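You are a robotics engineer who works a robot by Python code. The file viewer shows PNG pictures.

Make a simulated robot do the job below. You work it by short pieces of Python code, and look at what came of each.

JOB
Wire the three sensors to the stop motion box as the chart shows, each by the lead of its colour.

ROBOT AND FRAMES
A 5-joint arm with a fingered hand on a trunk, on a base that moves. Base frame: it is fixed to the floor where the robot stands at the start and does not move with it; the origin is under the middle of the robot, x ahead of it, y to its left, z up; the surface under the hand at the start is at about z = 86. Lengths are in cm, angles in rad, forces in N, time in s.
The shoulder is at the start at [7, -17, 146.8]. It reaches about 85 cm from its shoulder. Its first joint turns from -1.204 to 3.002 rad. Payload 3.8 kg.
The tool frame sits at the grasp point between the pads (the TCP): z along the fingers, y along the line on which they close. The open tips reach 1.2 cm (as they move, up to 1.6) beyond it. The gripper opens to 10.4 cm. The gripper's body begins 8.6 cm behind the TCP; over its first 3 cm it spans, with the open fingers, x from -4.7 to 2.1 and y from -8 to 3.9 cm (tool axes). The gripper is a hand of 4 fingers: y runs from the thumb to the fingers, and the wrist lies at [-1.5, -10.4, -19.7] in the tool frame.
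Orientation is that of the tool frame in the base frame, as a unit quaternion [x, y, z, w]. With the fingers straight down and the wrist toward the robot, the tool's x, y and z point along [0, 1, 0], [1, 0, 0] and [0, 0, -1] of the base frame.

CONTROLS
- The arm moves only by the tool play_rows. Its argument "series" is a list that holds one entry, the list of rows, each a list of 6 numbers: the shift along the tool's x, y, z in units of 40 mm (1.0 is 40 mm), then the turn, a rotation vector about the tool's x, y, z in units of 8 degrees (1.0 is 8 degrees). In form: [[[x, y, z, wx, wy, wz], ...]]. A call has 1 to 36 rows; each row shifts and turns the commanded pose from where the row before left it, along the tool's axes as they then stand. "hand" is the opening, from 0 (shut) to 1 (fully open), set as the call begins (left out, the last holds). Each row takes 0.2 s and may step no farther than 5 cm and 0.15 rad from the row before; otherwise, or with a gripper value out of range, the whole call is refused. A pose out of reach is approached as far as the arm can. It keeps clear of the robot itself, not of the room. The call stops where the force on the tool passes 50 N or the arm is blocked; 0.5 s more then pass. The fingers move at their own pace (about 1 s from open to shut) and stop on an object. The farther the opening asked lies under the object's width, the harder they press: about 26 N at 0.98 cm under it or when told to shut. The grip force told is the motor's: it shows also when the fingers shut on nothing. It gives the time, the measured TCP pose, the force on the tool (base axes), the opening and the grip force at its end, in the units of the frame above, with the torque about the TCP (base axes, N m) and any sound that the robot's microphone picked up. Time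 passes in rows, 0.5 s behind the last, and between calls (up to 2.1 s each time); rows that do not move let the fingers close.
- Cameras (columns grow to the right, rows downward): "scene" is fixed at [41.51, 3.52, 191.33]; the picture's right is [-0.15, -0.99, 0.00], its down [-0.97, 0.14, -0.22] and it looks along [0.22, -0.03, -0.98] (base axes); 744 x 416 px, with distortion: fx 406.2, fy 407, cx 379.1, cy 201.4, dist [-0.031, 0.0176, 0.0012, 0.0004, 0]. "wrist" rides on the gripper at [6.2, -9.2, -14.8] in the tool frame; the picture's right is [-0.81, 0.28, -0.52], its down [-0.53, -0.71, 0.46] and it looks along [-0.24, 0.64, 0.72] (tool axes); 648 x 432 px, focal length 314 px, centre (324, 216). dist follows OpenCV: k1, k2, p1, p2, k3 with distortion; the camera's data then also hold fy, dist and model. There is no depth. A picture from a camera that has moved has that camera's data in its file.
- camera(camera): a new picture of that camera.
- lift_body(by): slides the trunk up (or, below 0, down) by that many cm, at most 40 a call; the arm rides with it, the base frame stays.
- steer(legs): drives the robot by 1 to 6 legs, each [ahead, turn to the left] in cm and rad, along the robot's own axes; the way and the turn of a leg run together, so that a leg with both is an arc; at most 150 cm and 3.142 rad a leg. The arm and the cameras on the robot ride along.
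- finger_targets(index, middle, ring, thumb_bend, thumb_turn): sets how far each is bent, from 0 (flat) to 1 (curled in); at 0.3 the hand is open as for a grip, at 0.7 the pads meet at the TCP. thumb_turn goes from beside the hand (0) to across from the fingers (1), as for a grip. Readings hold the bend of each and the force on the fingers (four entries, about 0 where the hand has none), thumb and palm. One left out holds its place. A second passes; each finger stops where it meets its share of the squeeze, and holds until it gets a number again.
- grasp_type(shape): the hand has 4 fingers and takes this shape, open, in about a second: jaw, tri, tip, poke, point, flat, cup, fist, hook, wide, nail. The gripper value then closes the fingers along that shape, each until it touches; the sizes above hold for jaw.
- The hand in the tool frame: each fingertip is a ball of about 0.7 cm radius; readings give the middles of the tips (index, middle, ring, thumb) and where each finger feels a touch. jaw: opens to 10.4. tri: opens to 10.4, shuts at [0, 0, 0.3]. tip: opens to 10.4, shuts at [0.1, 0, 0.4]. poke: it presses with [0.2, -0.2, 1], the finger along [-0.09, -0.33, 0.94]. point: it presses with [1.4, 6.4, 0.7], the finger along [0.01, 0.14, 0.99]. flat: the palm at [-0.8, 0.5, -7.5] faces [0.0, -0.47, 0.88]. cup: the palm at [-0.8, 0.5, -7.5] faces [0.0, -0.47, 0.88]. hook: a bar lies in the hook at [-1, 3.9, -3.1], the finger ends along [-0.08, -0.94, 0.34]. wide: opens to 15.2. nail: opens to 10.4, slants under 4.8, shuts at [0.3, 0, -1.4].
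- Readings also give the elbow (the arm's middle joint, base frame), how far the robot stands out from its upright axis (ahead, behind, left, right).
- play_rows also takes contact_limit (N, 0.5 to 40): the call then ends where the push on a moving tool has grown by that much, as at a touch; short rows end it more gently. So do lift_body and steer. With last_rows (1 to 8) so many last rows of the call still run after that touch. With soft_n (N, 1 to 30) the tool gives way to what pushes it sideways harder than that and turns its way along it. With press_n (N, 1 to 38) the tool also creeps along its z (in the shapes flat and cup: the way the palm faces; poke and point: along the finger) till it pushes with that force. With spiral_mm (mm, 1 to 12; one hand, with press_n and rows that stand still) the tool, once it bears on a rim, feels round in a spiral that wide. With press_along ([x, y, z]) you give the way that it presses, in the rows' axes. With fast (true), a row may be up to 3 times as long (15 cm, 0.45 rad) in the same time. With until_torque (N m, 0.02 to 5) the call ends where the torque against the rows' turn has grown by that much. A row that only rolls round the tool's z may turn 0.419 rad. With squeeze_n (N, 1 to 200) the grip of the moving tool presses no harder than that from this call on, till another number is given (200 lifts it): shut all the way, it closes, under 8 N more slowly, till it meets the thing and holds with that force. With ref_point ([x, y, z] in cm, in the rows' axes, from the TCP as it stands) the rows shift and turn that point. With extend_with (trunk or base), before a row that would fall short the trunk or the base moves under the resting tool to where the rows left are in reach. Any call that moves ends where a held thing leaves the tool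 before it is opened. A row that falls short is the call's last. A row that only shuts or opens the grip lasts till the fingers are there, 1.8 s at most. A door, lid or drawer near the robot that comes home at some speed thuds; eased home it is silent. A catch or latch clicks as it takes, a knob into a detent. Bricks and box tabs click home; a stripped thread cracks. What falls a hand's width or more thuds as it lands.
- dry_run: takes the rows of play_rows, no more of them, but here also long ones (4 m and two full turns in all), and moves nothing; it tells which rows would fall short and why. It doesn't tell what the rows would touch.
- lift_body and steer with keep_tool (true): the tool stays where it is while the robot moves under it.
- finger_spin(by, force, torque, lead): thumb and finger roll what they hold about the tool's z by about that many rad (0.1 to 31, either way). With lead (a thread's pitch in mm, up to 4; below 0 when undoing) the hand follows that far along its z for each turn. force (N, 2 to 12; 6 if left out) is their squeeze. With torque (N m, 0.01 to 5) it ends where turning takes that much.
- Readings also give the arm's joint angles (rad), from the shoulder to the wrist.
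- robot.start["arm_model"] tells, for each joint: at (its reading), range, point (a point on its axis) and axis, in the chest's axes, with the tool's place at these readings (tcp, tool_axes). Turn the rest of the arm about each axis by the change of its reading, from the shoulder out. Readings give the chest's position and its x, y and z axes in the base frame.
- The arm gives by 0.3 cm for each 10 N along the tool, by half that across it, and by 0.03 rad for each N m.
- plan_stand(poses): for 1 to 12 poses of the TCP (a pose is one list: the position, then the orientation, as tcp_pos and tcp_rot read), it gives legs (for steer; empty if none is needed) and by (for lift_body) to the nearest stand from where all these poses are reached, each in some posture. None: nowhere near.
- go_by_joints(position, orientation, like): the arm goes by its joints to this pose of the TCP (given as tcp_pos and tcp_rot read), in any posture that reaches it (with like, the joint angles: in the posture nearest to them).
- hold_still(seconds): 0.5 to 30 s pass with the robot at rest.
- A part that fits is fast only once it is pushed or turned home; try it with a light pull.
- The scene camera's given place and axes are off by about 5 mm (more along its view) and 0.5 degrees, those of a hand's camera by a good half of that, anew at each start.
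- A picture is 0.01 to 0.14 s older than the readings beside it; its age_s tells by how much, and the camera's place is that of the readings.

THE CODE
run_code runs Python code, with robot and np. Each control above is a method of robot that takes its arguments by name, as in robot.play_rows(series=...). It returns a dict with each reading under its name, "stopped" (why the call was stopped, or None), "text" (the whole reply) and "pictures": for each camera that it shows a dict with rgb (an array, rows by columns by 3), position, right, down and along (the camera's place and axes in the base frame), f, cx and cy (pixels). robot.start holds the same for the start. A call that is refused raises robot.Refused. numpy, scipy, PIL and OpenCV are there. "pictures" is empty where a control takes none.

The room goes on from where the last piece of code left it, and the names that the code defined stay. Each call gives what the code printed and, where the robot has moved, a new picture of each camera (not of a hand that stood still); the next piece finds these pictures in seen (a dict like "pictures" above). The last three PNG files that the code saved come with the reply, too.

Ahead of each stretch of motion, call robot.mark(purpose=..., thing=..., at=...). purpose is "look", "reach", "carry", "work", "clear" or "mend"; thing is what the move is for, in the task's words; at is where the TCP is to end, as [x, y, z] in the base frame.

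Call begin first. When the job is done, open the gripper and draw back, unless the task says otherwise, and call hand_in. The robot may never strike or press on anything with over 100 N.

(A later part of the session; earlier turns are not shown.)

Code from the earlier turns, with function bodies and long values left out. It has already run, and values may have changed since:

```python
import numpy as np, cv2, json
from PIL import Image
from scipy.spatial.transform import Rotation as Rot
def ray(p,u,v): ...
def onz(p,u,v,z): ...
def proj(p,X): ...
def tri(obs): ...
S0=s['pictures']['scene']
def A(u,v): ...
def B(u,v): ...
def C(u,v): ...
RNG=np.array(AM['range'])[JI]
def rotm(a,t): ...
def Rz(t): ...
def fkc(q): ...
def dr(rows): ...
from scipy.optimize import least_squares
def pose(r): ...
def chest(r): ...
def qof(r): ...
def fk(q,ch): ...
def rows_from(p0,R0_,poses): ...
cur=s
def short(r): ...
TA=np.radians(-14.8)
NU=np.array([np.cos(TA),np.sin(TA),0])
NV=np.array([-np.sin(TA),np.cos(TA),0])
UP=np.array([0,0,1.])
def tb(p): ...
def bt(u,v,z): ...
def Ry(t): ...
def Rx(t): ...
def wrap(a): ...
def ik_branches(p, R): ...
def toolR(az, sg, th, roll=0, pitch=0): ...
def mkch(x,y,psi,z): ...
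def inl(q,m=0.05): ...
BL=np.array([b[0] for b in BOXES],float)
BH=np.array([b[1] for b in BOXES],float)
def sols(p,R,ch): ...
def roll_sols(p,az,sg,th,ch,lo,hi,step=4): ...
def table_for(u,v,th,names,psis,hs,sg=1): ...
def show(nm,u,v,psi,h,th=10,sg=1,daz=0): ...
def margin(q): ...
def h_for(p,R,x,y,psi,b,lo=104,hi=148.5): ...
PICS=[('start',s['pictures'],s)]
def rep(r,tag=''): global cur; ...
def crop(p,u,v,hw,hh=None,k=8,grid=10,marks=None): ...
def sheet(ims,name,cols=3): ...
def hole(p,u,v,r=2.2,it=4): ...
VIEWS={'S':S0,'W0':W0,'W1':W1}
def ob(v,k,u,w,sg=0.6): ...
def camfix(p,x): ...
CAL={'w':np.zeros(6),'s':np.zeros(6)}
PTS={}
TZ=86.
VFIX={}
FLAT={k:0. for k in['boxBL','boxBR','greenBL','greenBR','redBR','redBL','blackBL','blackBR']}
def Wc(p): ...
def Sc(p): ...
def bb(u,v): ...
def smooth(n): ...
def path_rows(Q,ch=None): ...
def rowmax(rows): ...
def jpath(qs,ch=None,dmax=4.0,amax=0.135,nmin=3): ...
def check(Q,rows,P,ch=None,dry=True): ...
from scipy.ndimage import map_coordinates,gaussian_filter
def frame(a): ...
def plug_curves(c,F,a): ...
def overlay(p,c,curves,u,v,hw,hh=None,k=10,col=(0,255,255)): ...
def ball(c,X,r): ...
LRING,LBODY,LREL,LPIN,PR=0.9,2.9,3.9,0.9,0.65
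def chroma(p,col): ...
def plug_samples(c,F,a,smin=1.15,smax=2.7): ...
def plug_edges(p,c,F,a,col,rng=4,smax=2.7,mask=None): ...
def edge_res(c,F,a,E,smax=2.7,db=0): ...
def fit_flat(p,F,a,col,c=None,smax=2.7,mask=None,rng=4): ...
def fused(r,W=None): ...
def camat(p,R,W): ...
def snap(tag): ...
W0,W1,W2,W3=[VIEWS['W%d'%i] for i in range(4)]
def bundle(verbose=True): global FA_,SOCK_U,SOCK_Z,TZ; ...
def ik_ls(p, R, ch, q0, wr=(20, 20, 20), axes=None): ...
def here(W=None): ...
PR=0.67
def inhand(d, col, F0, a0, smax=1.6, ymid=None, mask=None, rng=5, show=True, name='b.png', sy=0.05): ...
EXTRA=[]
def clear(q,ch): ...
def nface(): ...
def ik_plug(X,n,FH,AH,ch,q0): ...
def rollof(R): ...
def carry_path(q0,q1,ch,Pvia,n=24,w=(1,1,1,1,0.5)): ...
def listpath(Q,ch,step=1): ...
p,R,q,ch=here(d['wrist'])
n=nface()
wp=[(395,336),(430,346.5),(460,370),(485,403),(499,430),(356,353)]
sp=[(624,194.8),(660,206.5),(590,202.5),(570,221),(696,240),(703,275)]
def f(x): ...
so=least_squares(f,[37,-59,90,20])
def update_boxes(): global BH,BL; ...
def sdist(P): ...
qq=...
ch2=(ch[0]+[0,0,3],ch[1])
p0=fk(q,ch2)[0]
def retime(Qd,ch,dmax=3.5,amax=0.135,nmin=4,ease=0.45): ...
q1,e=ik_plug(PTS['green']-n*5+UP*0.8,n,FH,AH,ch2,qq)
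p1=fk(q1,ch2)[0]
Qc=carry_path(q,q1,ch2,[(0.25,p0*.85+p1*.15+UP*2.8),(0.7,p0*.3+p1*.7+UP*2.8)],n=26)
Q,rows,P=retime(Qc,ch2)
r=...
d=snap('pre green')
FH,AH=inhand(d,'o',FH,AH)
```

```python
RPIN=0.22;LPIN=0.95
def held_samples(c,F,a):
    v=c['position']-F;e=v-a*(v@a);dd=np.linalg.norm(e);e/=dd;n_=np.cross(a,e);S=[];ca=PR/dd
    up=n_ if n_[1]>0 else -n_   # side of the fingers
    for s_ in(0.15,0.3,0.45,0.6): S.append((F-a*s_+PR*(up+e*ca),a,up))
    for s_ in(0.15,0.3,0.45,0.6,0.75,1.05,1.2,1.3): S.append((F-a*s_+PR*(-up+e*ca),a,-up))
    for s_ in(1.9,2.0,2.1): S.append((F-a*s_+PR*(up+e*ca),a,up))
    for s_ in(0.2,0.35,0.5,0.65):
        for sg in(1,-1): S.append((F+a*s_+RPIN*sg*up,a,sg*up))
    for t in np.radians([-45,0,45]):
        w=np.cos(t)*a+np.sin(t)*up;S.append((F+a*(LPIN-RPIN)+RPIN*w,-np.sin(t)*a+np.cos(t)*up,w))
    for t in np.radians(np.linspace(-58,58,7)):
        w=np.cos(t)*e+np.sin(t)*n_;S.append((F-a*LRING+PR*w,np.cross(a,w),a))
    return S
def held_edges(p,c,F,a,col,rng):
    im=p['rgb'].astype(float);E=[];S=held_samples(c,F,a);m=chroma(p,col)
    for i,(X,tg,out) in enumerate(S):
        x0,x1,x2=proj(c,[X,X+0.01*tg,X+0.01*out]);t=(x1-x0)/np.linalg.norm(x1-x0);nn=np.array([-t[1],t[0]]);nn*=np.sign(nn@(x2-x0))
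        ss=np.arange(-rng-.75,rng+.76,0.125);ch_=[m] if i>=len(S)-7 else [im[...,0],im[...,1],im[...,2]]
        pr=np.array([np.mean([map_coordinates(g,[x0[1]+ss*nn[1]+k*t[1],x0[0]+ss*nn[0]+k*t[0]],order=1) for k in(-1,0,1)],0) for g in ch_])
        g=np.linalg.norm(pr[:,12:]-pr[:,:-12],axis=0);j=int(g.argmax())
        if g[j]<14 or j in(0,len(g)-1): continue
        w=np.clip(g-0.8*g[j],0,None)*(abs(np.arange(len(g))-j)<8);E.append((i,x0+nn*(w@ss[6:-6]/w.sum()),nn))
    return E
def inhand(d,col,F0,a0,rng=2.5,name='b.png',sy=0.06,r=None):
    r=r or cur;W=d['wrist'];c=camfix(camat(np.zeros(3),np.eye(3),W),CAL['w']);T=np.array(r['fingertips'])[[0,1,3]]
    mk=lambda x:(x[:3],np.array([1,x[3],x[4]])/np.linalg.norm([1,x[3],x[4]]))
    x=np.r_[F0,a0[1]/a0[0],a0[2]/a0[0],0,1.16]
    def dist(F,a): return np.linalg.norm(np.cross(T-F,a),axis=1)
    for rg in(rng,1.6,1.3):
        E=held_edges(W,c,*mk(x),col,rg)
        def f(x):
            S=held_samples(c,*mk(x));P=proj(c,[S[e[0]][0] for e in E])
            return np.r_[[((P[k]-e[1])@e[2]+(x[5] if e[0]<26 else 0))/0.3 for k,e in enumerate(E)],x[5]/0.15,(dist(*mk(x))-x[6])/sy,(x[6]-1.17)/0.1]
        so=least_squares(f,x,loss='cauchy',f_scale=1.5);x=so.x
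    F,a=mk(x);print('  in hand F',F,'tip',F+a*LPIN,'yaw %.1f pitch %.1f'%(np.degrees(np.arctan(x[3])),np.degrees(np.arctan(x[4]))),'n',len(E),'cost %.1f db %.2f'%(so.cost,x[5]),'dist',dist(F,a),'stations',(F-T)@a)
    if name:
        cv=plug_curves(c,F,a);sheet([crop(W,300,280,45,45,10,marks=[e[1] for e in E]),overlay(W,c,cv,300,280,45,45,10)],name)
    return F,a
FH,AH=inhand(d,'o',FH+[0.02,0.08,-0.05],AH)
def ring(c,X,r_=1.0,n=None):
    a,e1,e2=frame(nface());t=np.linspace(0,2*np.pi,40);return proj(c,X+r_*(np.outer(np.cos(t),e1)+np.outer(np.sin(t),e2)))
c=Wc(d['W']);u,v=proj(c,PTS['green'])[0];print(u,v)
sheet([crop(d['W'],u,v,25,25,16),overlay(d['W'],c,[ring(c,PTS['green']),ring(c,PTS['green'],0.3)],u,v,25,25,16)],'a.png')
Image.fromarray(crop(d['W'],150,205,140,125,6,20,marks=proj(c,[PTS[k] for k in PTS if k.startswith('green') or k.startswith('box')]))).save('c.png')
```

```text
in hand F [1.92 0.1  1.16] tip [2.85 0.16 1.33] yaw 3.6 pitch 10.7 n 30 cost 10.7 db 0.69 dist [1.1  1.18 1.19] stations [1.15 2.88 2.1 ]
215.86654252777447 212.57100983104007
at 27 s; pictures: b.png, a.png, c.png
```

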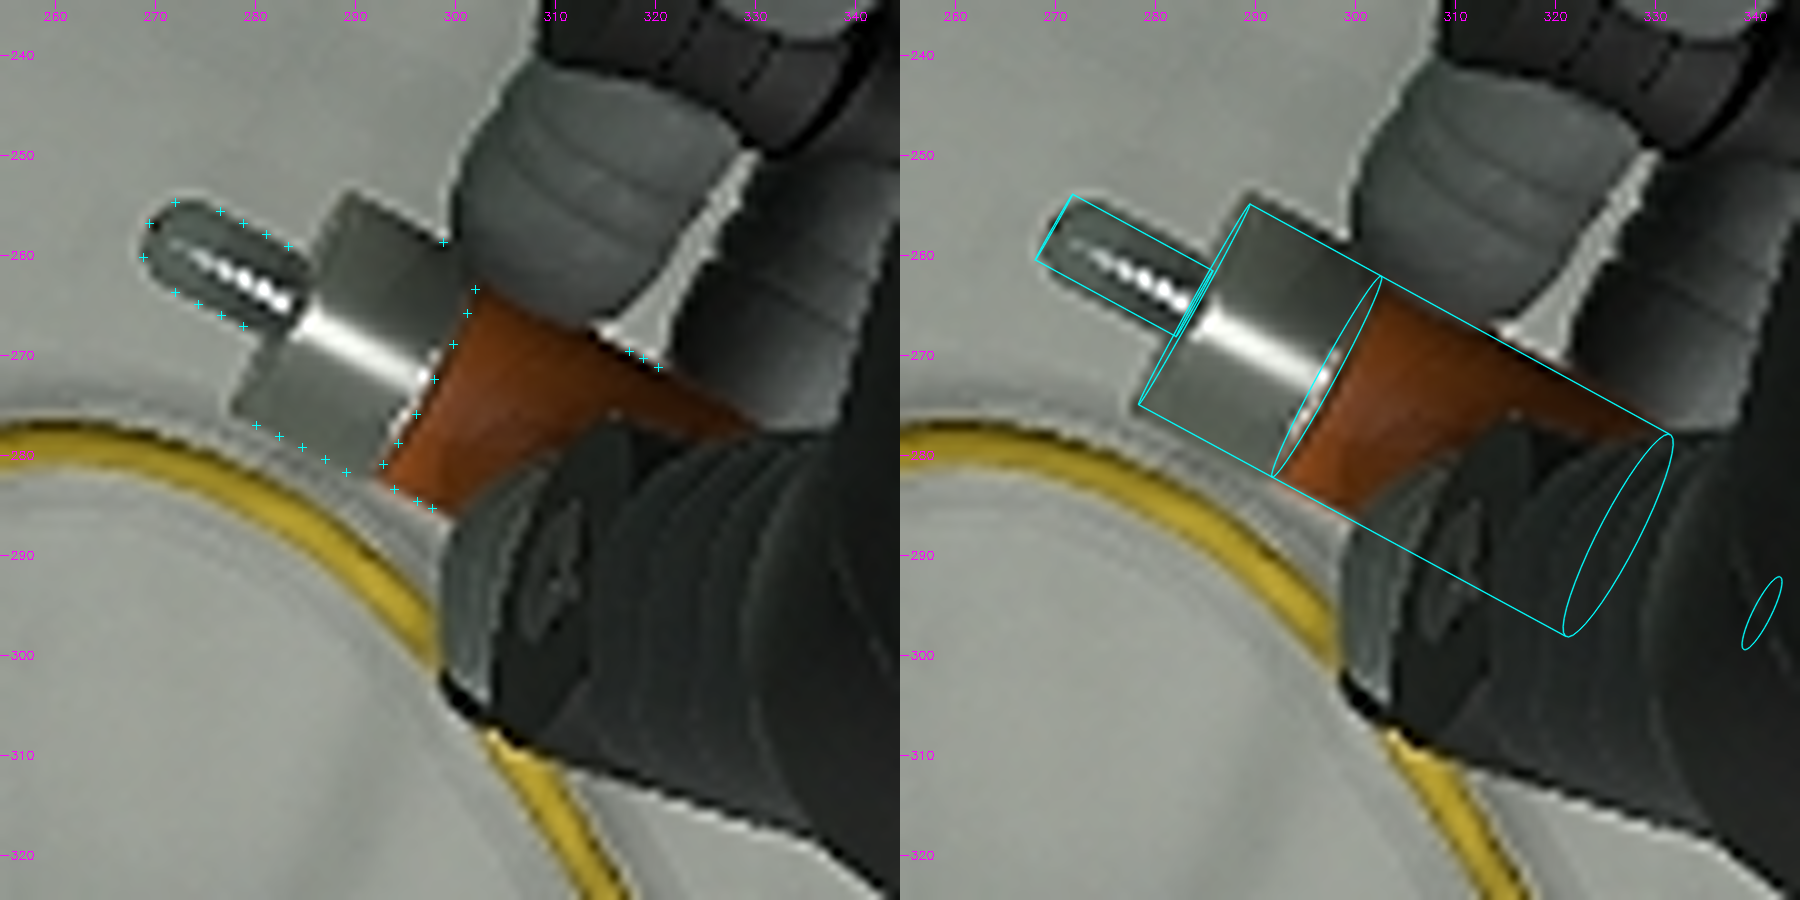

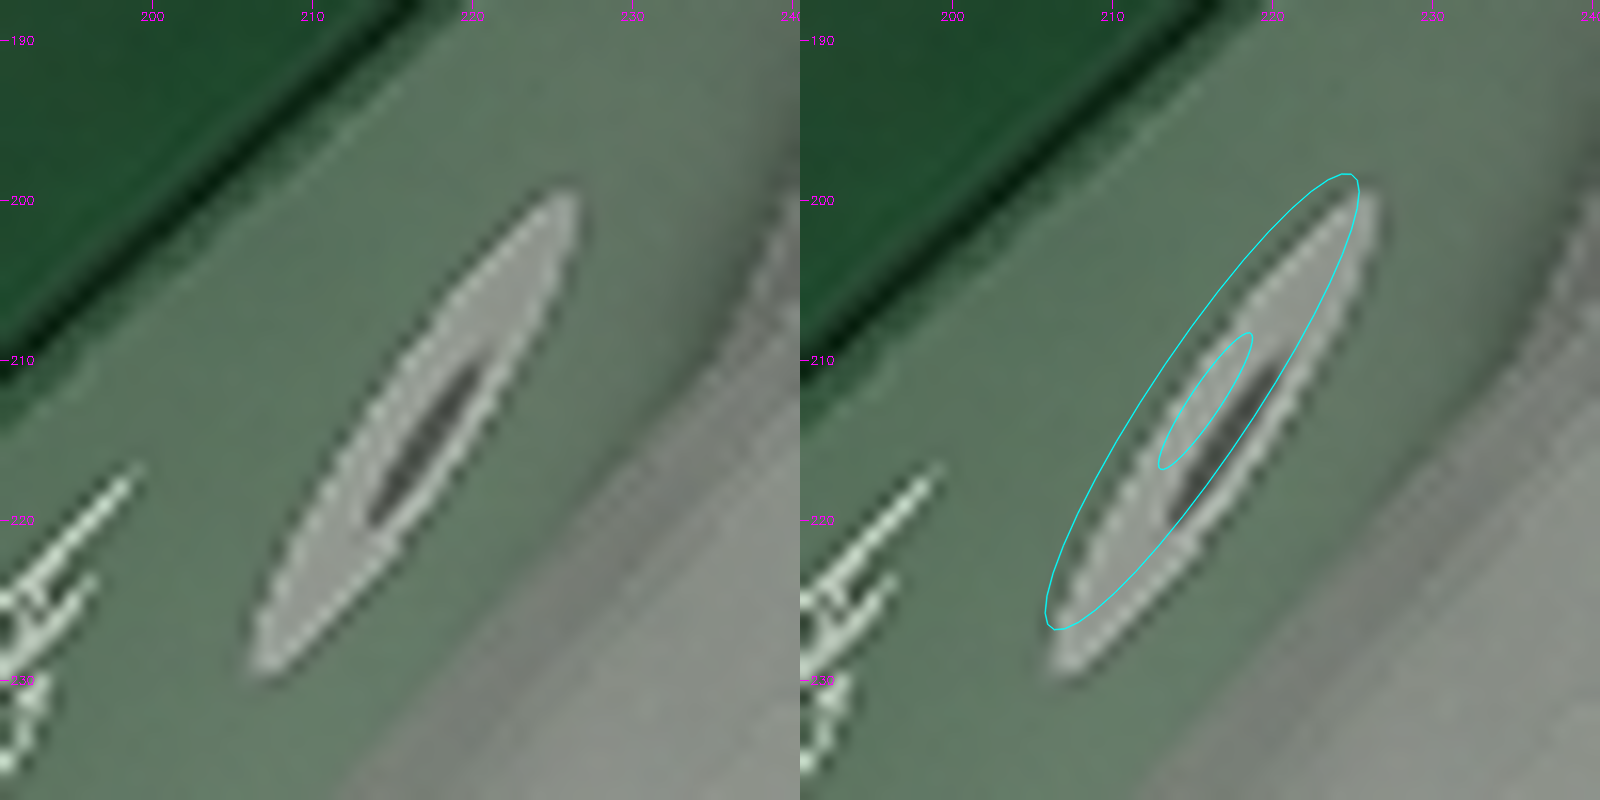

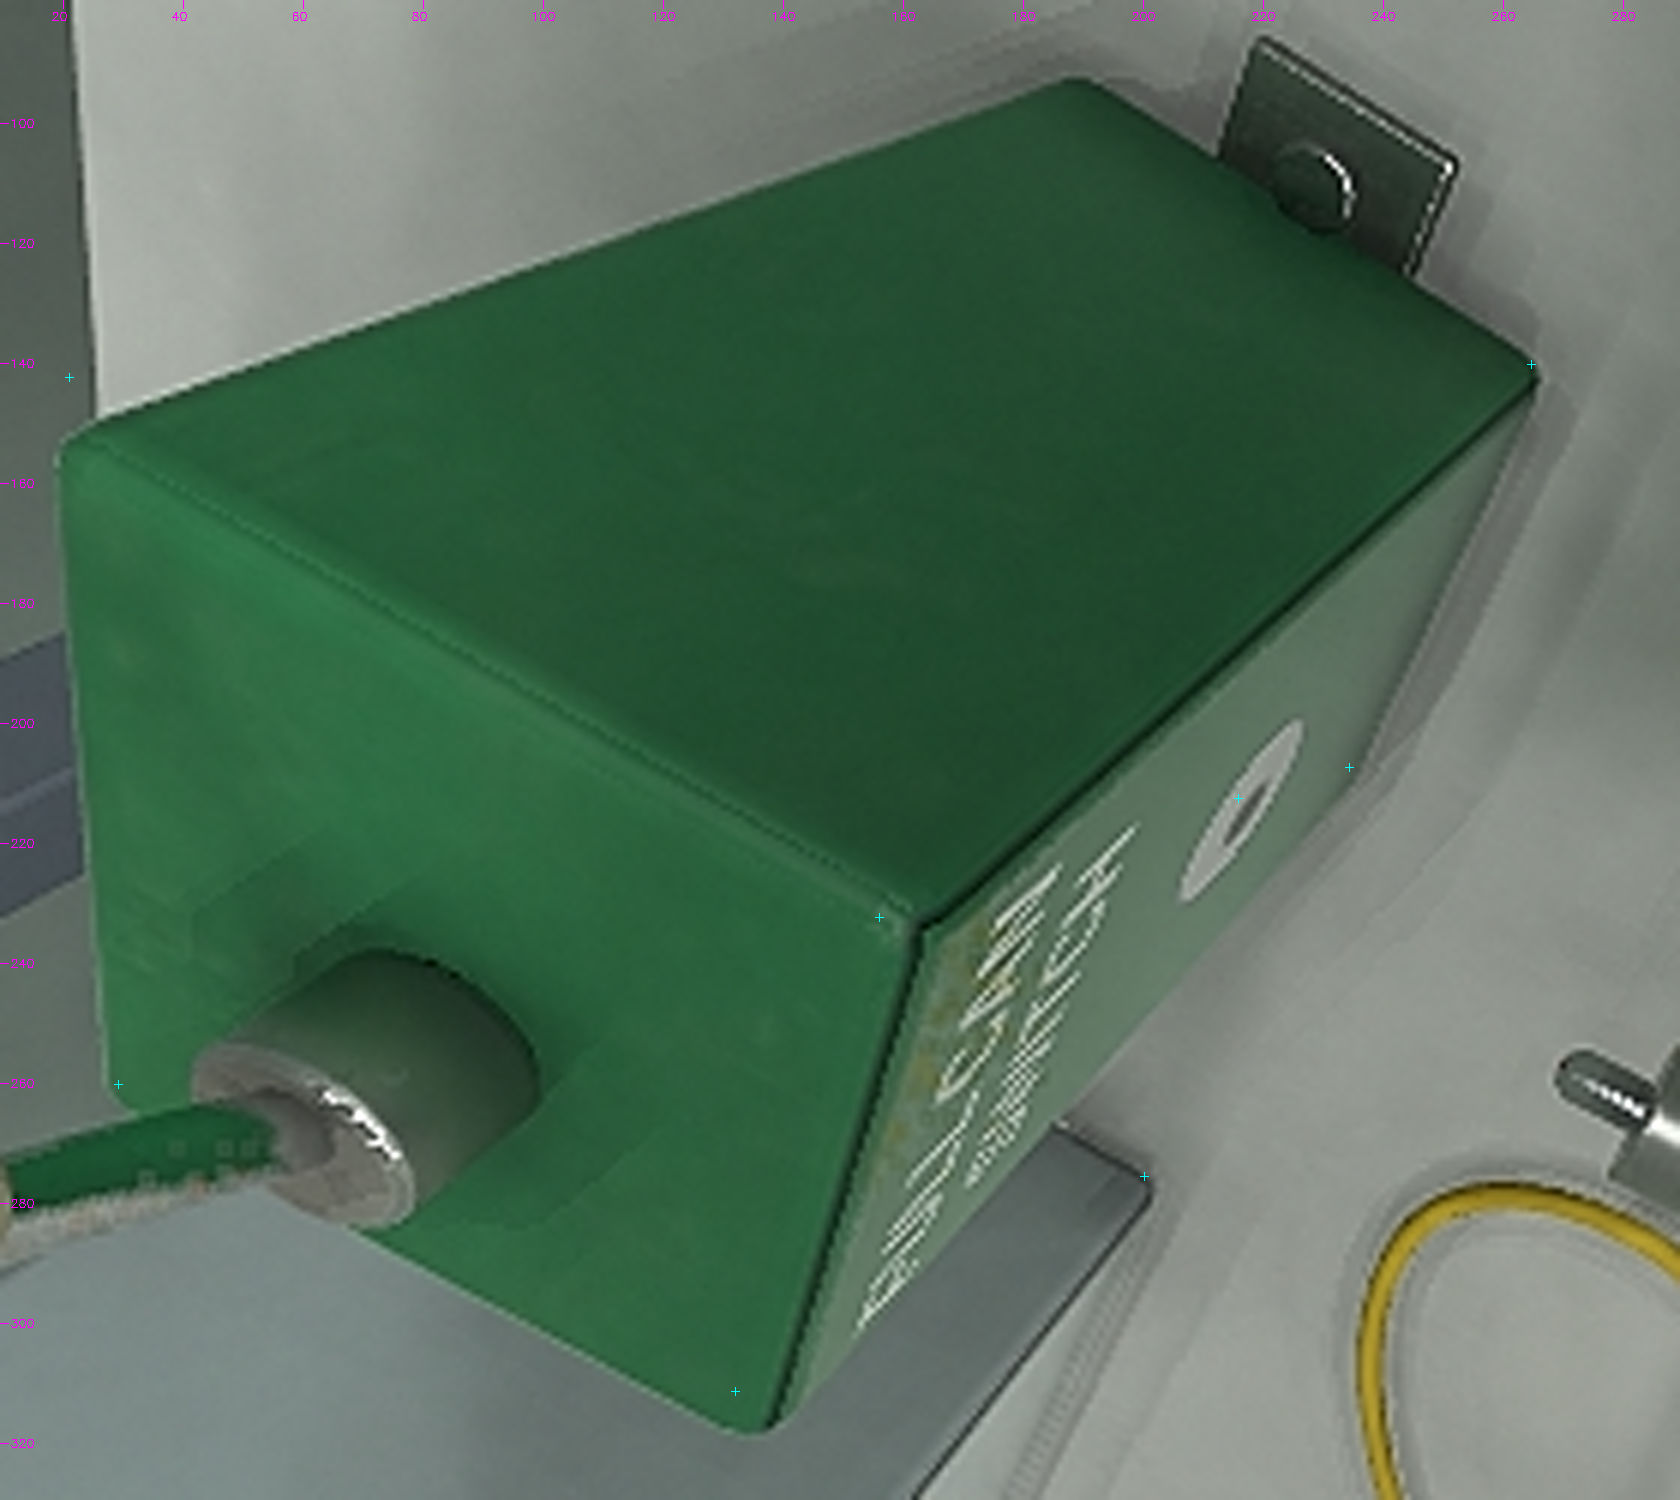

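```python
for k in FLAT:
    if k in('o1c','o2c'): FLAT[k]=0.72
PR=0.72;RPIN=0.25;LPIN=0.98
VIEWS['G1']=d['W'];ob('G1','green',217.2,215.3,0.4);ob('G1','greenBR',265.8,142,1.2);ob('G1','greenBL',235.5,210.5,1.2);ob('G1','boxBR',201.8,277.8,1.2)
bundle();print(tb(PTS['green']),VFIX['G1'])
FH,AH=inhand(d,'o',FH,AH,name=None)
def line_to(X,n,FH,AH,ch,q0,S):
    Q=[q0]
    for s_,off in S:
        qq,e=ik_plug(X-n*s_+off,n,FH,AH,ch,Q[-1]);assert e<0.02,e;Q.append(qq)
    return np.array(Q)
def plug_state(p,R,X,FH,AH):
    n=nface();l=np.cross(UP,n);T=p+R@(FH+AH*LPIN)-X;a=R@AH
    print('  pin tip: depth %.2f left %.2f up %.2f | yaw %.1f pitch %.1f roll %.0f'%(T@n,T@l,T[2],np.degrees(np.arcsin(a@l)),np.degrees(np.arcsin(a[2])),rollof(R)))
p,R,q,ch=here(d['wrist']);n=nface();X=PTS['green'];plug_state(p,R,X,FH,AH)
o0=p+R@FH-X;o0=o0-n*(o0@n)
Q=line_to(X,n,FH,AH,ch,q,[(4.4,o0*0.75),(3.6,o0*0.35),(2.9,o0*0.08),(2.4,o0*0)]);rows,P=path_rows(Q,ch);check(Q,rows,P,ch,dry=False)
robot.mark(purpose='carry',thing='orange lead plug to the full can switch',at=[float(x) for x in P[-1][0]])
r=rep(robot.play_rows(series=[rows],squeeze_n=20),'align');d=snap('green 2.4')
FH,AH=inhand(d,'o',FH,AH,name=None);plug_state(*d['pose'],X,FH,AH)
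c=Wc(d['W']);p,R=d['pose'];u,v=proj(c,X)[0]
sheet([overlay(d['W'],c,[ring(c,X),ring(c,X,0.3),proj(c,[X,X-n*4])]+plug_curves(c,p+R@FH,R@AH),270,255,55,45,10),crop(d['W'],u,v,30,30,15)],'a.png')
```

```text
wrist [ 0.16 -0.02 -0.05] [-0.07 -0.09 -0.38] sd [0.06 0.06 0.08] [0.13 0.14 0.13]
scene [0.06 0.05 0.19] [ 0.02  0.4  -0.24]
table z 86.21 sock z 90.95 u 69.95 ang -14.59 sd [0.11 0.11 0.09] cost 23.3 279
big [('tool', 2, [0.3, 1.3]), ('tool', 6, [-1.5, -1.1]), ('tool', 8, [1.3, 0.5]), ('W0', 'greenBL', [0.6, 1.7]), ('W1', 'greenBL', [-0.9, -1.2])]
[ 69.98 -17.3   90.98] [-0.02 -0.02 -0.01  0.   -0.    0.  ]
  in hand F [1.94 0.1  1.15] tip [2.9  0.17 1.32] yaw 3.6 pitch 10.6 n 32 cost 13.3 db 0.08 dist [1.08 1.17 1.19] stations [1.16 2.89 2.11]
  pin tip: depth -3.97 left 0.08 up 0.67 | yaw 3.2 pitch -0.4 roll 75
rows 4 max [0.83 0.06] min clear (1.1, 21) min margin 0.16 tcp z min 91.2
align | stop: None | t 28.7 | tcp [58.69, -34.14, 91.27] tb [ 65.46 -18.02  91.27] | F [0.2, -0.3, 0.6] M [-0.01, -0.01, -0.01] | gap 0.54 grip 20.0
   q [-0.99  1.86  1.32  0.63 -2.08] chest [-0.02, -0.02, 125.33] xyh [-0.03, 0.07, 0.296] out [47.9, 27.2, 30.9, 64.7] tips [[0.79, 0.91, 0.25], [-0.76, 1.11, 0.49], [-2.53, -0.39, -6.63], [-0.05, -0.99, 0.33]] ff [6.1, 10.9, 0.1, 0.0, 15.9, 0.0]
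   extra {'touch': [[0.79, 0.62, 0.55], [-0.66, 0.65, 0.49], None, [-0.05, -0.6, 0.53]], "joints allow a turn about the tool's z of": [0.0, 0.0]}
  in hand F [-0.29  0.08  1.12] tip [ 0.64 -0.11  0.85] yaw -11.7 pitch -15.9 n 8 cost 4.8 db 0.00 dist [1.19 1.2  1.19] stations [-1.09  0.48 -0.65]
  pin tip: depth -3.73 left 0.07 up 0.20 | yaw -18.3 pitch 22.7 roll 69
at 30 s; pictures: scene, wrist
```

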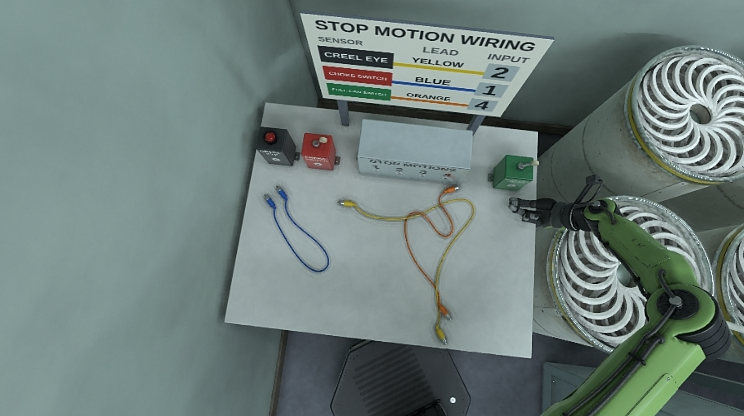

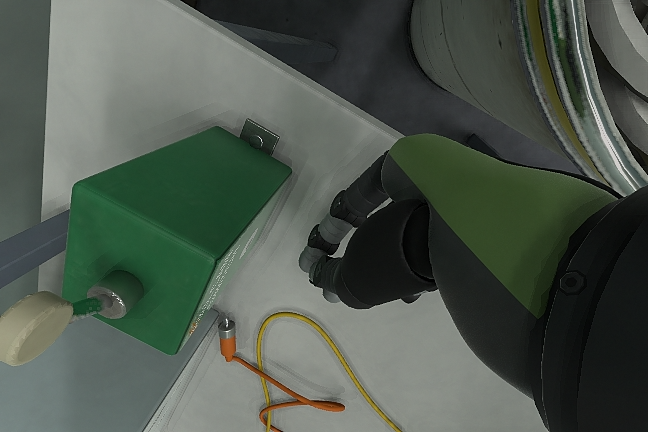

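```python
def topview(p,name='a.png',u0=26,u1=80,v0=-28,v1=54,k=20,z=None,c=None):
    c=c or Sc(p);z=z or TZ+0.5
    V,U=np.meshgrid(np.arange(v1,v0,-1/k),np.arange(u1,u0,-1/k))
    P=proj(c,(U[...,None]*NU+V[...,None]*NV+z*UP).reshape(-1,3)).reshape(*U.shape,2).astype(np.float32)
    im=cv2.remap(p['rgb'],P[...,0],P[...,1],cv2.INTER_CUBIC).copy()
    for v in range(int(np.ceil(v0/5))*5,int(v1),5):
        x=int((v1-v)*k);cv2.line(im,(x,0),(x,10),(255,0,255),1);cv2.putText(im,str(v),(x-10,24),0,0.5,(255,0,255),1)
        for u in range(int(np.ceil(u0/5))*5,int(u1),5): cv2.circle(im,(x,int((u1-u)*k)),1,(255,0,255),-1)
    for u in range(int(np.ceil(u0/5))*5,int(u1),5):
        y=int((u1-u)*k);cv2.line(im,(0,y),(10,y),(255,0,255),1);cv2.putText(im,str(u),(12,y+5),0,0.5,(255,0,255),1)
    if name: Image.fromarray(im).save(name)
    return im
topview(seen['scene']);Image.fromarray(crop(seen['wrist'],290,330,130,100,6,20)).save('b.png')
Image.fromarray(np.hstack([(PICS[-2][1]['wrist']['rgb'][0:200,180:620]/255.)**0.55*255,(seen['wrist']['rgb'][0:200,180:620]/255.)**0.55*255]).astype(np.uint8)).resize((1760,400),Image.LANCZOS).save('c.png')
```

```text
at 30 s; pictures: a.png, b.png, c.png
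```

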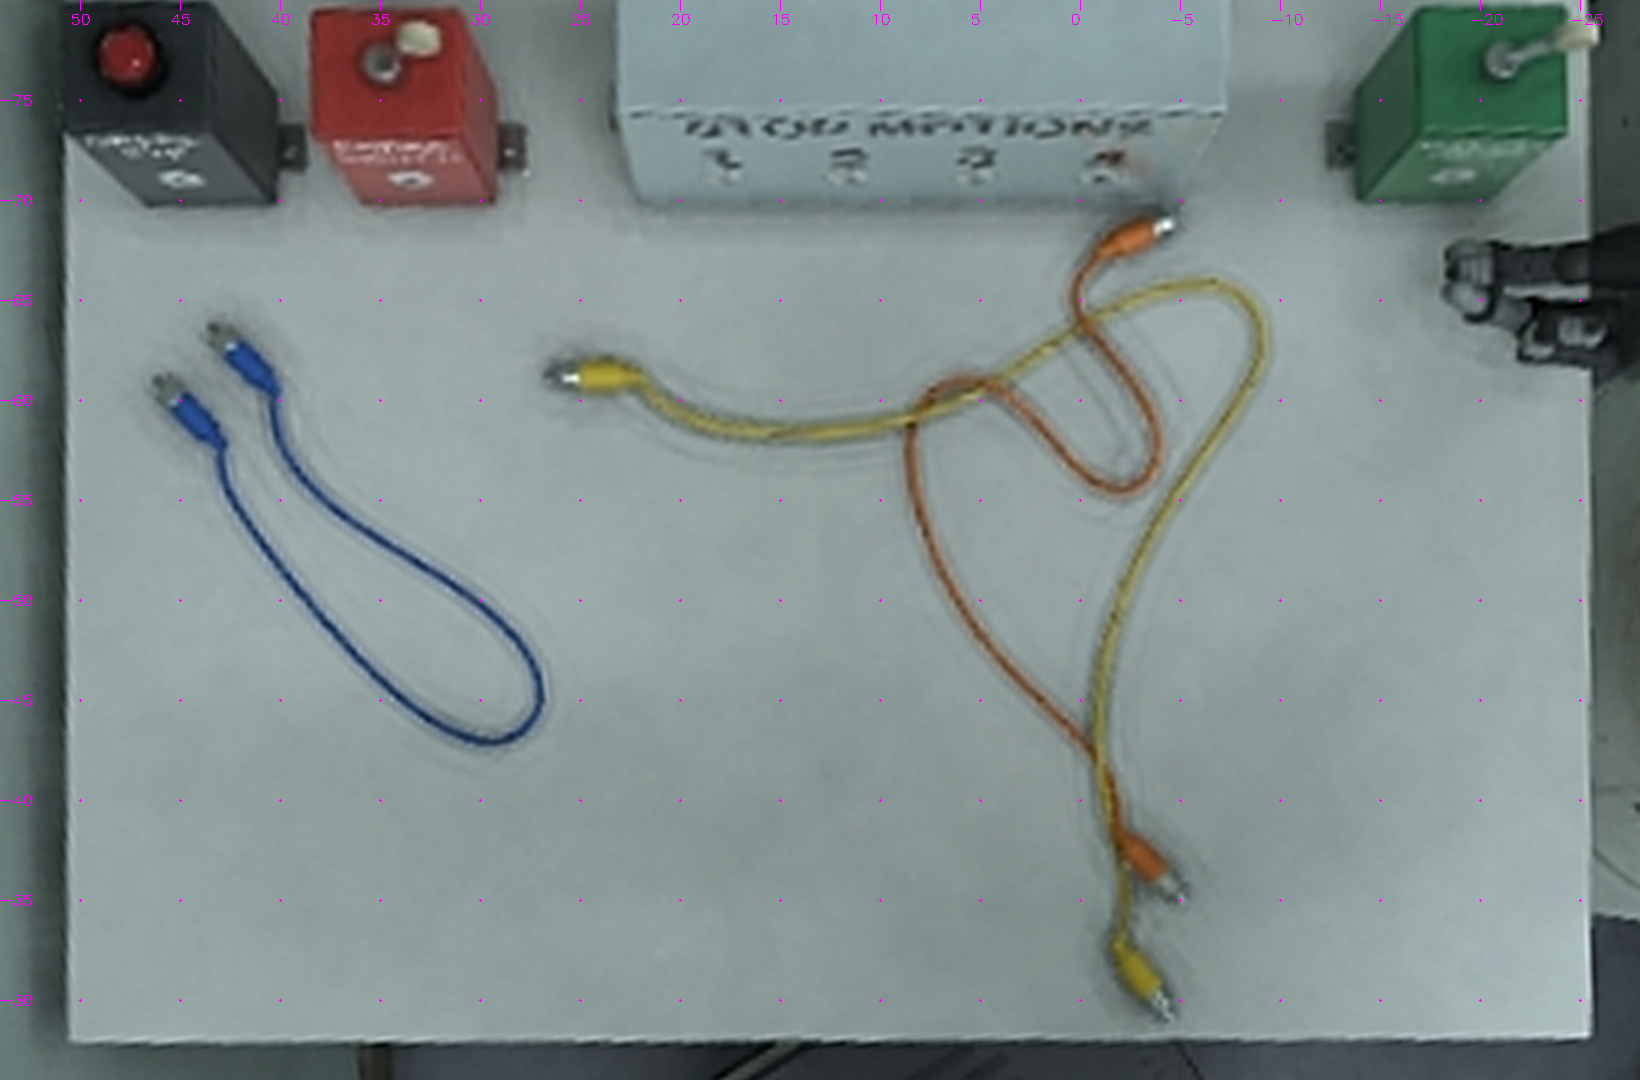

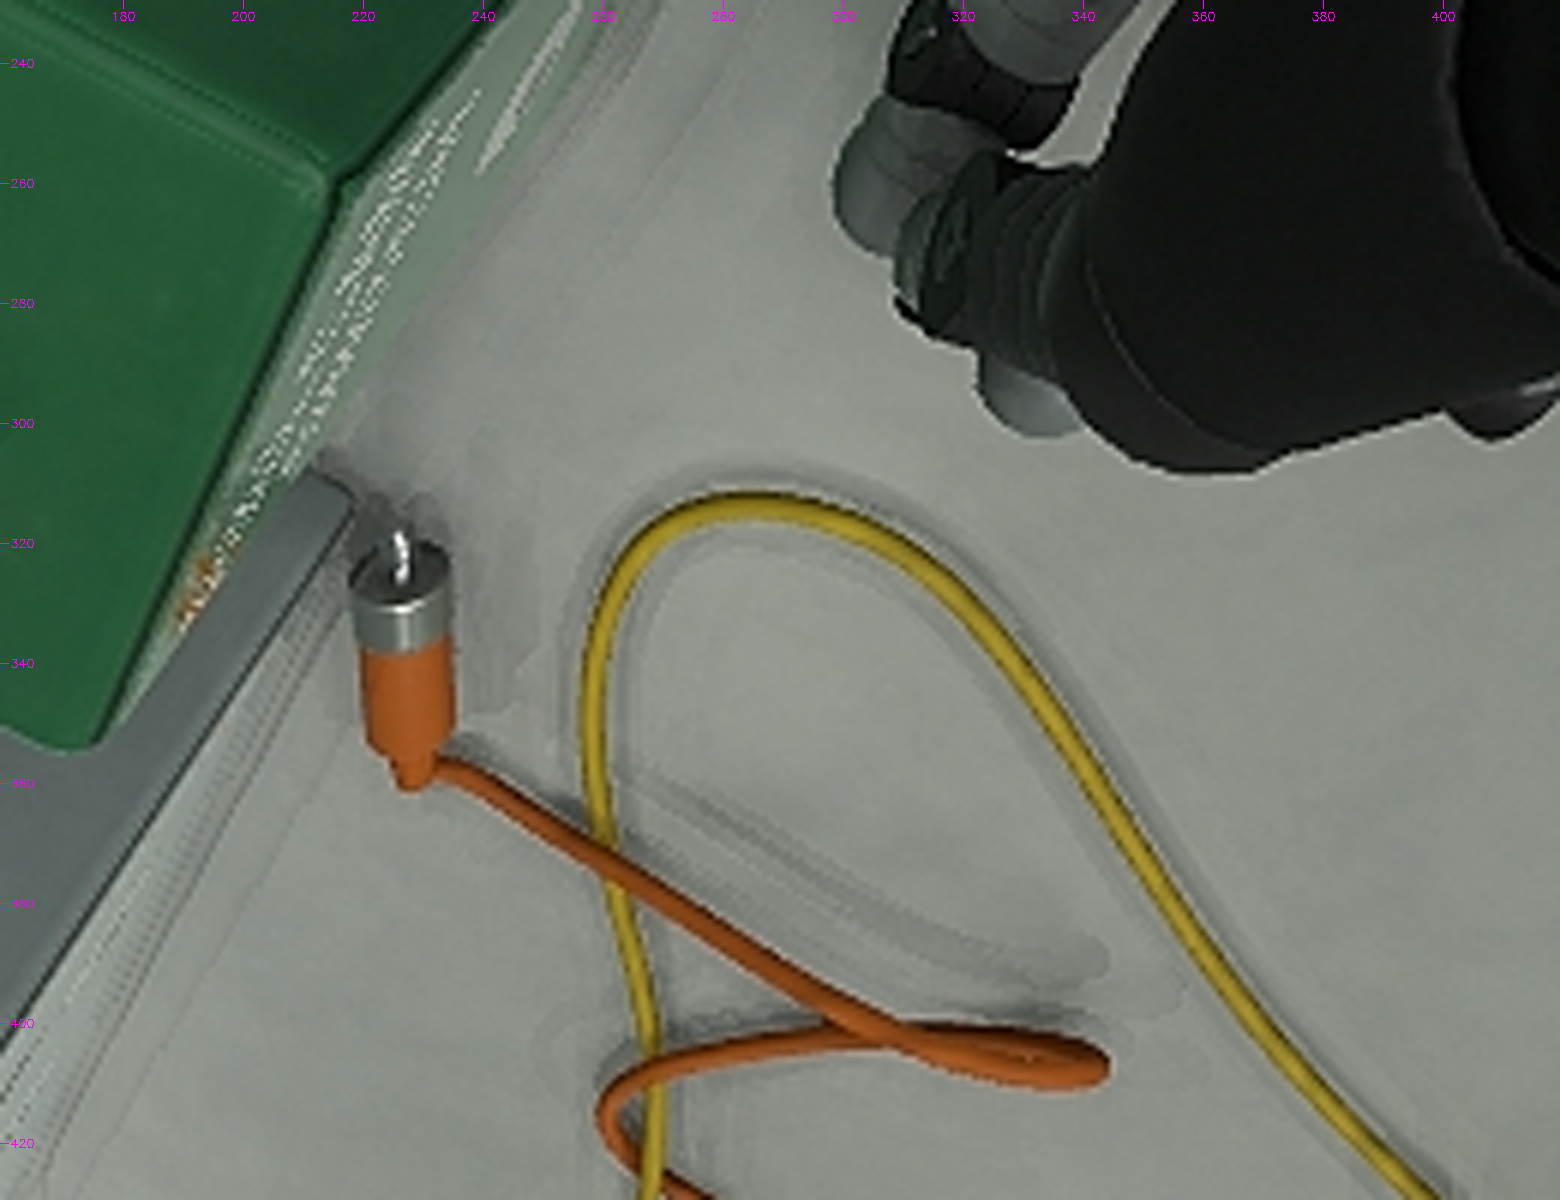

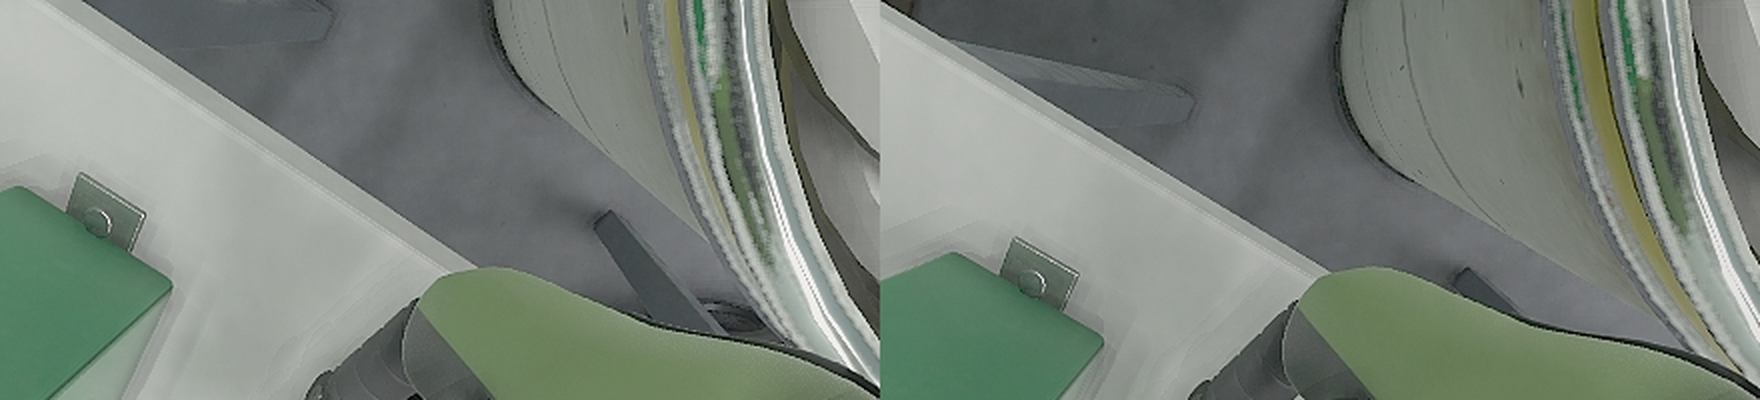

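```python
d=snap('after drop');topview(d['scene'])
c=Wc(VIEWS['G1']);print('leg foot',tb(onz(c,483,110,0)),'rear leg',tb(onz(c,343,10,0)),'wheel',onz(c,545,158,5),tb(onz(c,545,158,5)))
print(tb(tri([(c,483,106),(Wc(PICS[-2][1]['W']),473,134)])[0]))
```

```text
leg foot [ 33.08 -22.4    0.  ] rear leg [ 83.42 -22.55   0.  ] wheel [  4.7  -23.96   5.  ] [ 10.67 -21.96   5.  ]
[ 39.57 -24.6   18.13]
at 33 s; pictures: a.png
```

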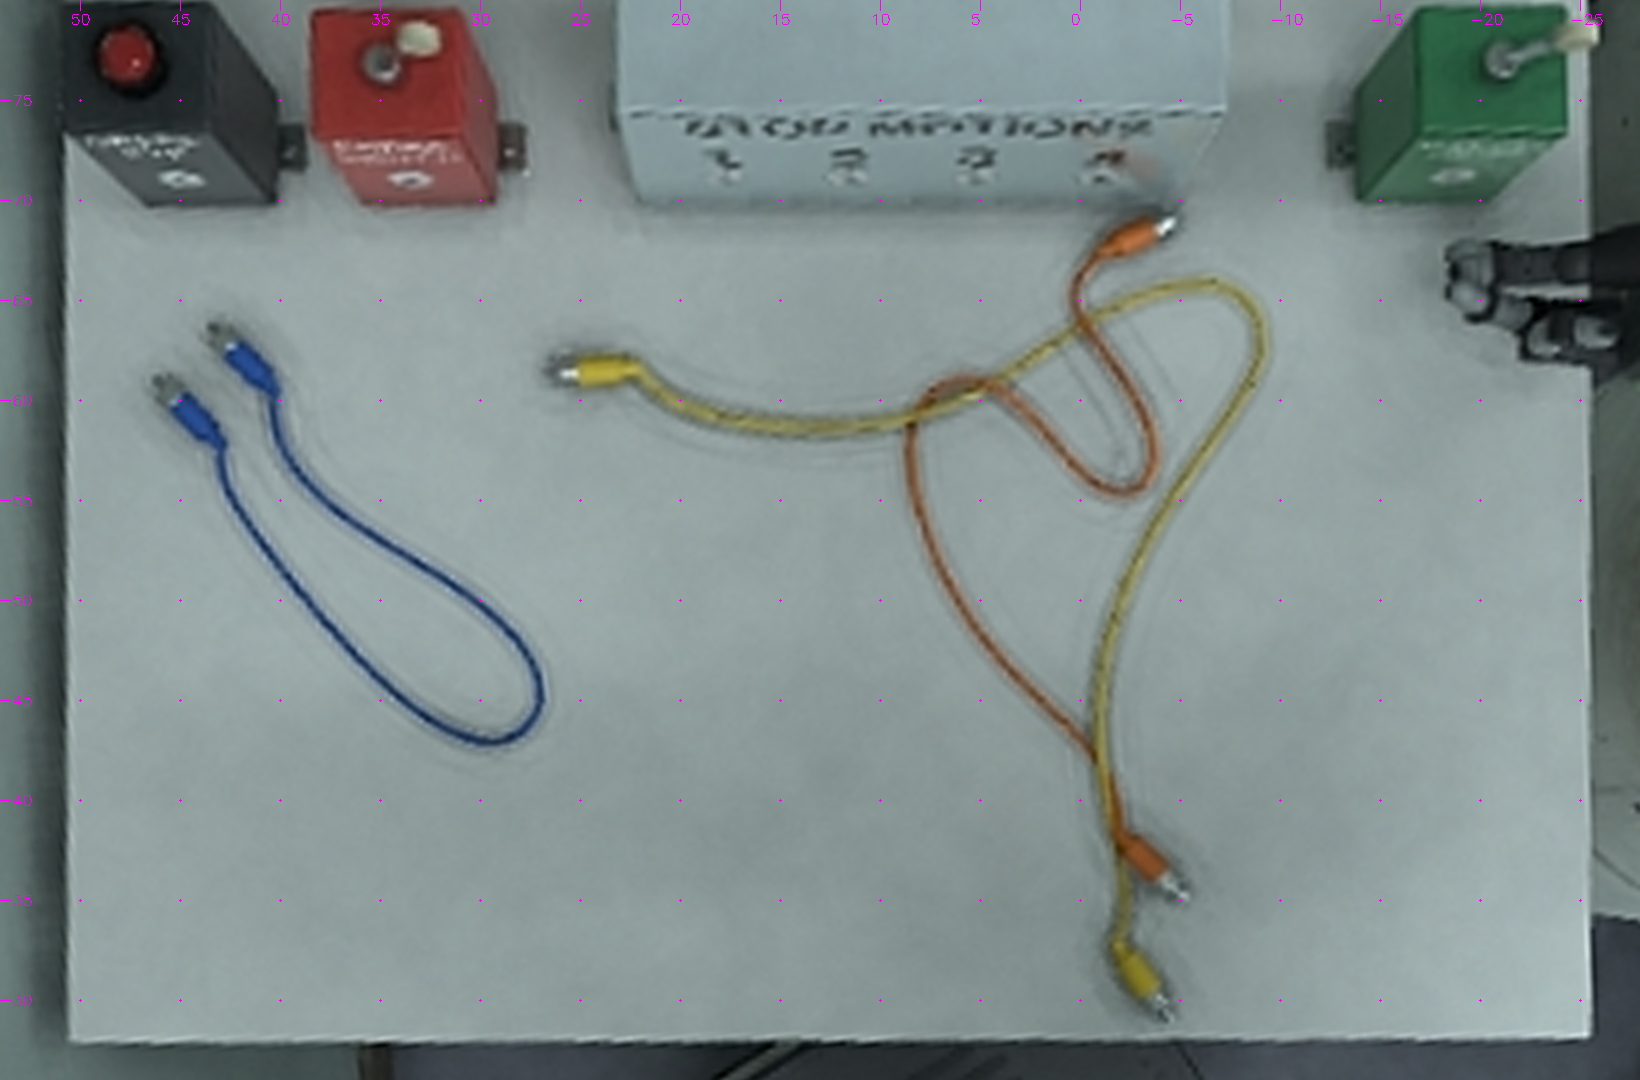

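```python
from scipy.interpolate import splprep,splev
cs_=Sc(d['scene']);cw=Wc(d['W'])
tv=[(1098,256),(1078,285),(1080,312),(1105,350),(1135,390),(1153,430),(1152,465),(1135,490),(1110,490),(1080,470),(1040,425),(1005,390)]
P3=np.array([bt(80-y/20,54-x/20,TZ+0.5) for x,y in tv]);uv=proj(cs_,P3);tck,_=splprep(uv.T,s=0.3);UV=np.array(splev(np.linspace(0,0.7,200),tck)).T
for w in[(238,358),(250,366),(262,374),(275,382),(290,391),(305,400),(320,406),(335,409)]:
    best=min((tri([(cw,*w),(cs_,*x)]) for x in UV),key=lambda t:t[1][0]+abs(t[0][2]-87)*0.01);print(w,tb(best[0]),best[1])
def azmap(u,v,psi,azs,th=5,ro=0,xy=(0,0)):
    for az in azs:
        o=[]
        for b in(0,1):
            for h,q_ in h_for(bt(u,v,86),toolR(np.radians(az)+TA,1,np.radians(th),np.radians(ro)),xy[0],xy[1],np.radians(psi),b):
                if margin(q_)>0.02: o.append('h %.0f %s'%(h,q_))
        if o: print('  az',az,' | '.join(o))
for (u,v) in[(60,-3),(52,-10)]:
    print((u,v));azmap(u,v,17,range(-180,180,10))
```

```text
(238, 358) [66.48 -0.21 86.3 ] [0.01, 0.01]
(250, 366) [65.01  0.04 86.28] [0.01, 0.01]
(262, 374) [63.68 -0.38 86.73] [0.01, 0.01]
(275, 382) [62.35 -1.13 87.33] [0.01, 0.01]
(290, 391) [60.92 -2.05 88.02] [0.01, 0.01]
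(305, 400) [59.54 -2.81 88.61] [0.0, 0.0]
(320, 406) [58.2  -3.28 88.76] [0.0, 0.0]
(335, 409) [55.69 -0.97 86.82] [0.0, 0.0]
(60, -3)
  az -180 h 105 [-0.65  2.29  1.57  0.82  1.59]
  az 70 h 122 [ 0.18  0.46  2.01 -1.73  0.96]
  az 80 h 134 [ 0.04  0.41  1.74 -1.26  0.85]
  az 110 h 121 [-0.98  2.34  1.98 -0.49  2.56]
  az 120 h 118 [-0.88  2.25  1.96 -0.33  2.33]
  az 130 h 117 [-0.82  2.2   1.92 -0.15  2.15]
  az 140 h 116 [-0.78  2.18  1.86  0.02  1.99]
  az 150 h 114 [-0.75  2.18  1.8   0.21  1.87]
  az 160 h 112 [-0.72  2.2   1.73  0.4   1.76]
  az 170 h 109 [-0.69  2.24  1.65  0.6   1.66]
(52, -10)
  az -180 h 123 [-0.95  2.    1.73  0.49  1.2 ]
  az -170 h 122 [-0.97  2.07  1.67  0.62  1.1 ]
  az -160 h 122 [-1.    2.14  1.62  0.74  1.  ]
  az -150 h 121 [-1.04  2.21  1.58  0.85  0.88]
  az -140 h 121 [-1.09  2.28  1.53  0.93  0.76]
  az 60 h 127 [-0.19  0.61  2.2  -1.69  1.32]
  az 70 h 132 [-0.28  0.59  2.07 -1.39  1.21]
  az 80 h 139 [-0.31  0.52  1.85 -1.06  1.04]
  az 100 h 125 [-1.    1.96  2.21 -0.81  2.32]
  az 110 h 125 [-0.94  1.83  2.16 -0.64  2.05]
  az 120 h 126 [-0.91  1.78  2.09 -0.47  1.85]
  az 140 h 126 [-0.91  1.79  1.96 -0.13  1.59]
  az 150 h 126 [-0.92  1.82  1.9   0.04  1.48]
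  az 160 h 125 [-0.93  1.88  1.84  0.2   1.38]
  az 170 h 124 [-0.94  1.93  1.78  0.35  1.29]
at 33 s; pictures: none, as the robot has not moved
```

```python
p,R,q,ch=here(d['wrist']);print(q,ch[0])
CP=bt(59.6,-2.8,88.6);cdir=bt(58.2,-3.28,88.76)-bt(60.92,-2.05,88.02);cdir/=np.linalg.norm(cdir);caz=np.arctan2(cdir[1],cdir[0]);print(np.degrees(caz-TA),np.degrees(np.arcsin(cdir[2])))
def describe(R):
    x=R[:,0];az=np.arctan2(x[1],x[0]);th=np.arcsin(x[2]);R0_=toolR(az,1,th);ro=np.arctan2(-R[:,1]@-R0_[:,2],R[:,1]@R0_[:,1])
    return np.round([np.degrees(wrap(az-TA)),np.degrees(th),np.degrees(np.arctan2(-R[2,1],-R[2,2]))],1)
def ik_pt(X,pt,Rd,ch,q0,wr=(20,20,20),m=0.06):
    def f(q):
        p1,R1=fk(q,ch);return np.r_[(p1+R1@pt-X)*30,np.array(wr)*Rot.from_matrix(Rd.T@R1).as_rotvec()]
    so=least_squares(f,np.clip(q0,RNG[:,0]+m+1e-4,RNG[:,1]-m-1e-4),bounds=(RNG[:,0]+m,RNG[:,1]-m),xtol=1e-10);return so.x
for dh in(0,-4,-8):
    ch2=(ch[0]+[0,0,dh],ch[1])
    for up in(0,4):
        qq=ik_pt(CP+UP*up,np.array([0,0,0.25]),toolR(caz,1,np.radians(15)),ch2,np.array([-1,2.3,1.6,0.8,1.]),(10,20,20))
        print(dh,up,qq,describe(fk(qq,ch2)[1]),clear(qq,ch2),round(margin(qq),2))
```

```text
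[-0.99  1.86  1.32  0.63 -2.08] [  0.11  -0.01 125.51]
-155.6672373329986 13.922471589699441
0 0 [-1.04  2.51  1.84  0.07  0.54] [-123.  -18.   33.] (0.84, 9) 0.06
0 4 [-0.97  2.51  1.67  0.41  1.21] [-160.    -6.1   18.4] (5.18, 6) 0.06
-4 0 [-0.97  2.51  1.67  0.41  1.21] [-160.    -6.1   18.4] (1.18, 6) 0.06
-4 4 [-0.93  2.51  1.55  0.7   1.27] [-159.5    0.9   14.7] (5.26, 7) 0.06
-8 0 [-0.93  2.51  1.55  0.7   1.27] [-159.5    0.9   14.7] (1.26, 7) 0.06
-8 4 [-0.87  2.51  1.48  0.89  1.3 ] [-158.9    4.9   12.1] (5.05, 19) 0.06
at 33 s; pictures: none, as the robot has not moved
```

```python
CP=bt(58.4,-3.25,88.75);caz=np.radians(-172)+TA;PT_=np.array([0,0,0.25])
for dh in(-3,-4,-5,-6):
    ch2=(ch[0]+[0,0,dh],ch[1])
    qq=ik_pt(CP,PT_,toolR(caz,1,np.radians(6)),ch2,np.array([-1,2.3,1.6,0.8,1.]),(10,20,20),m=0.1)
    print(dh,qq,describe(fk(qq,ch2)[1]),clear(qq,ch2),round(margin(qq),2))
ch2=(ch[0]+[0,0,-4.5],ch[1]);q1=ik_pt(CP,PT_,toolR(caz,1,np.radians(6)),ch2,qq,(10,20,20),m=0.1)
AH=np.array([1,0,0.]);p1=fk(q1,ch)[0]
Qc=carry_path(q,q1,ch,[(0.2,p-NU*3.5+NV*1.5+UP*2),(0.6,bt(58.5,-10,95.5))],n=26);listpath(Qc,ch,2)
Q,rows,P=retime(Qc,ch);check(Q,rows,P,ch,dry=False)
```

```text
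-3 [-0.97  2.47  1.71  0.33  1.44] [-175.    -3.7   16.6] (1.39, 6) 0.1
-4 [-0.96  2.47  1.67  0.42  1.45] [-174.2   -1.1   15.9] (1.42, 7) 0.1
-5 [-0.95  2.47  1.64  0.5   1.45] [-173.5    1.1   15.3] (1.4, 7) 0.1
-6 [-0.94  2.47  1.61  0.58  1.46] [-172.9    2.9   14.7] (1.38, 7) 0.1
[-0.99  1.86  1.32  0.63 -2.08] tb [ 65.49 -17.98  91.3 ] az -8 el 7 clear (1.65, 12)
[-0.95  1.81  1.32  0.73 -1.99] tb [ 63.99 -17.52  92.08] az -12 el -0 clear (2.18, 11)
[-0.94  1.79  1.32  0.83 -1.85] tb [ 62.69 -16.87  92.79] az -15 el -10 clear (2.55, 11)
[-0.92  1.79  1.33  0.91 -1.63] tb [ 61.81 -15.98  93.35] az -22 el -21 clear (3.08, 11)
[-0.91  1.8   1.35  0.98 -1.33] tb [ 61.03 -14.84  93.89] az -32 el -35 clear (4.04, 11)
[-0.89  1.84  1.38  1.03 -0.9 ] tb [ 60.28 -13.55  94.41] az -57 el -48 clear (5.63, 9)
[-0.87  1.91  1.42  1.04 -0.32] tb [ 59.59 -12.18  94.86] az -102 el -46 clear (6.94, 6)
[-0.85  1.99  1.47  0.98  0.17] tb [ 59.   -10.82  95.18] az -127 el -31 clear (7.56, 6)
[-0.85  2.07  1.52  0.9   0.51] tb [58.57 -9.53 95.29] az -140 el -19 clear (7.83, 6)
[-0.86  2.14  1.56  0.81  0.77] tb [58.29 -8.27 95.22] az -150 el -11 clear (7.84, 6)
[-0.87  2.21  1.6   0.71  0.98] tb [58.13 -7.01 95.02] az -158 el -5 clear (7.64, 6)
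[-0.89  2.29  1.63  0.62  1.16] tb [58.09 -5.74 94.66] az -164 el -2 clear (7.26, 6)
[-0.92  2.37  1.65  0.54  1.32] tb [58.17 -4.47 94.16] az 190 el -0 clear (6.66, 7)
[-0.95  2.47  1.66  0.47  1.45] tb [58.39 -3.19 93.49] az 186 el 0 clear (5.91, 7)
rows 26 max [1.33 0.14] min clear (1.65, 12) min margin 0.10 tcp z min 91.3
at 33 s; pictures: none, as the robot has not moved
```

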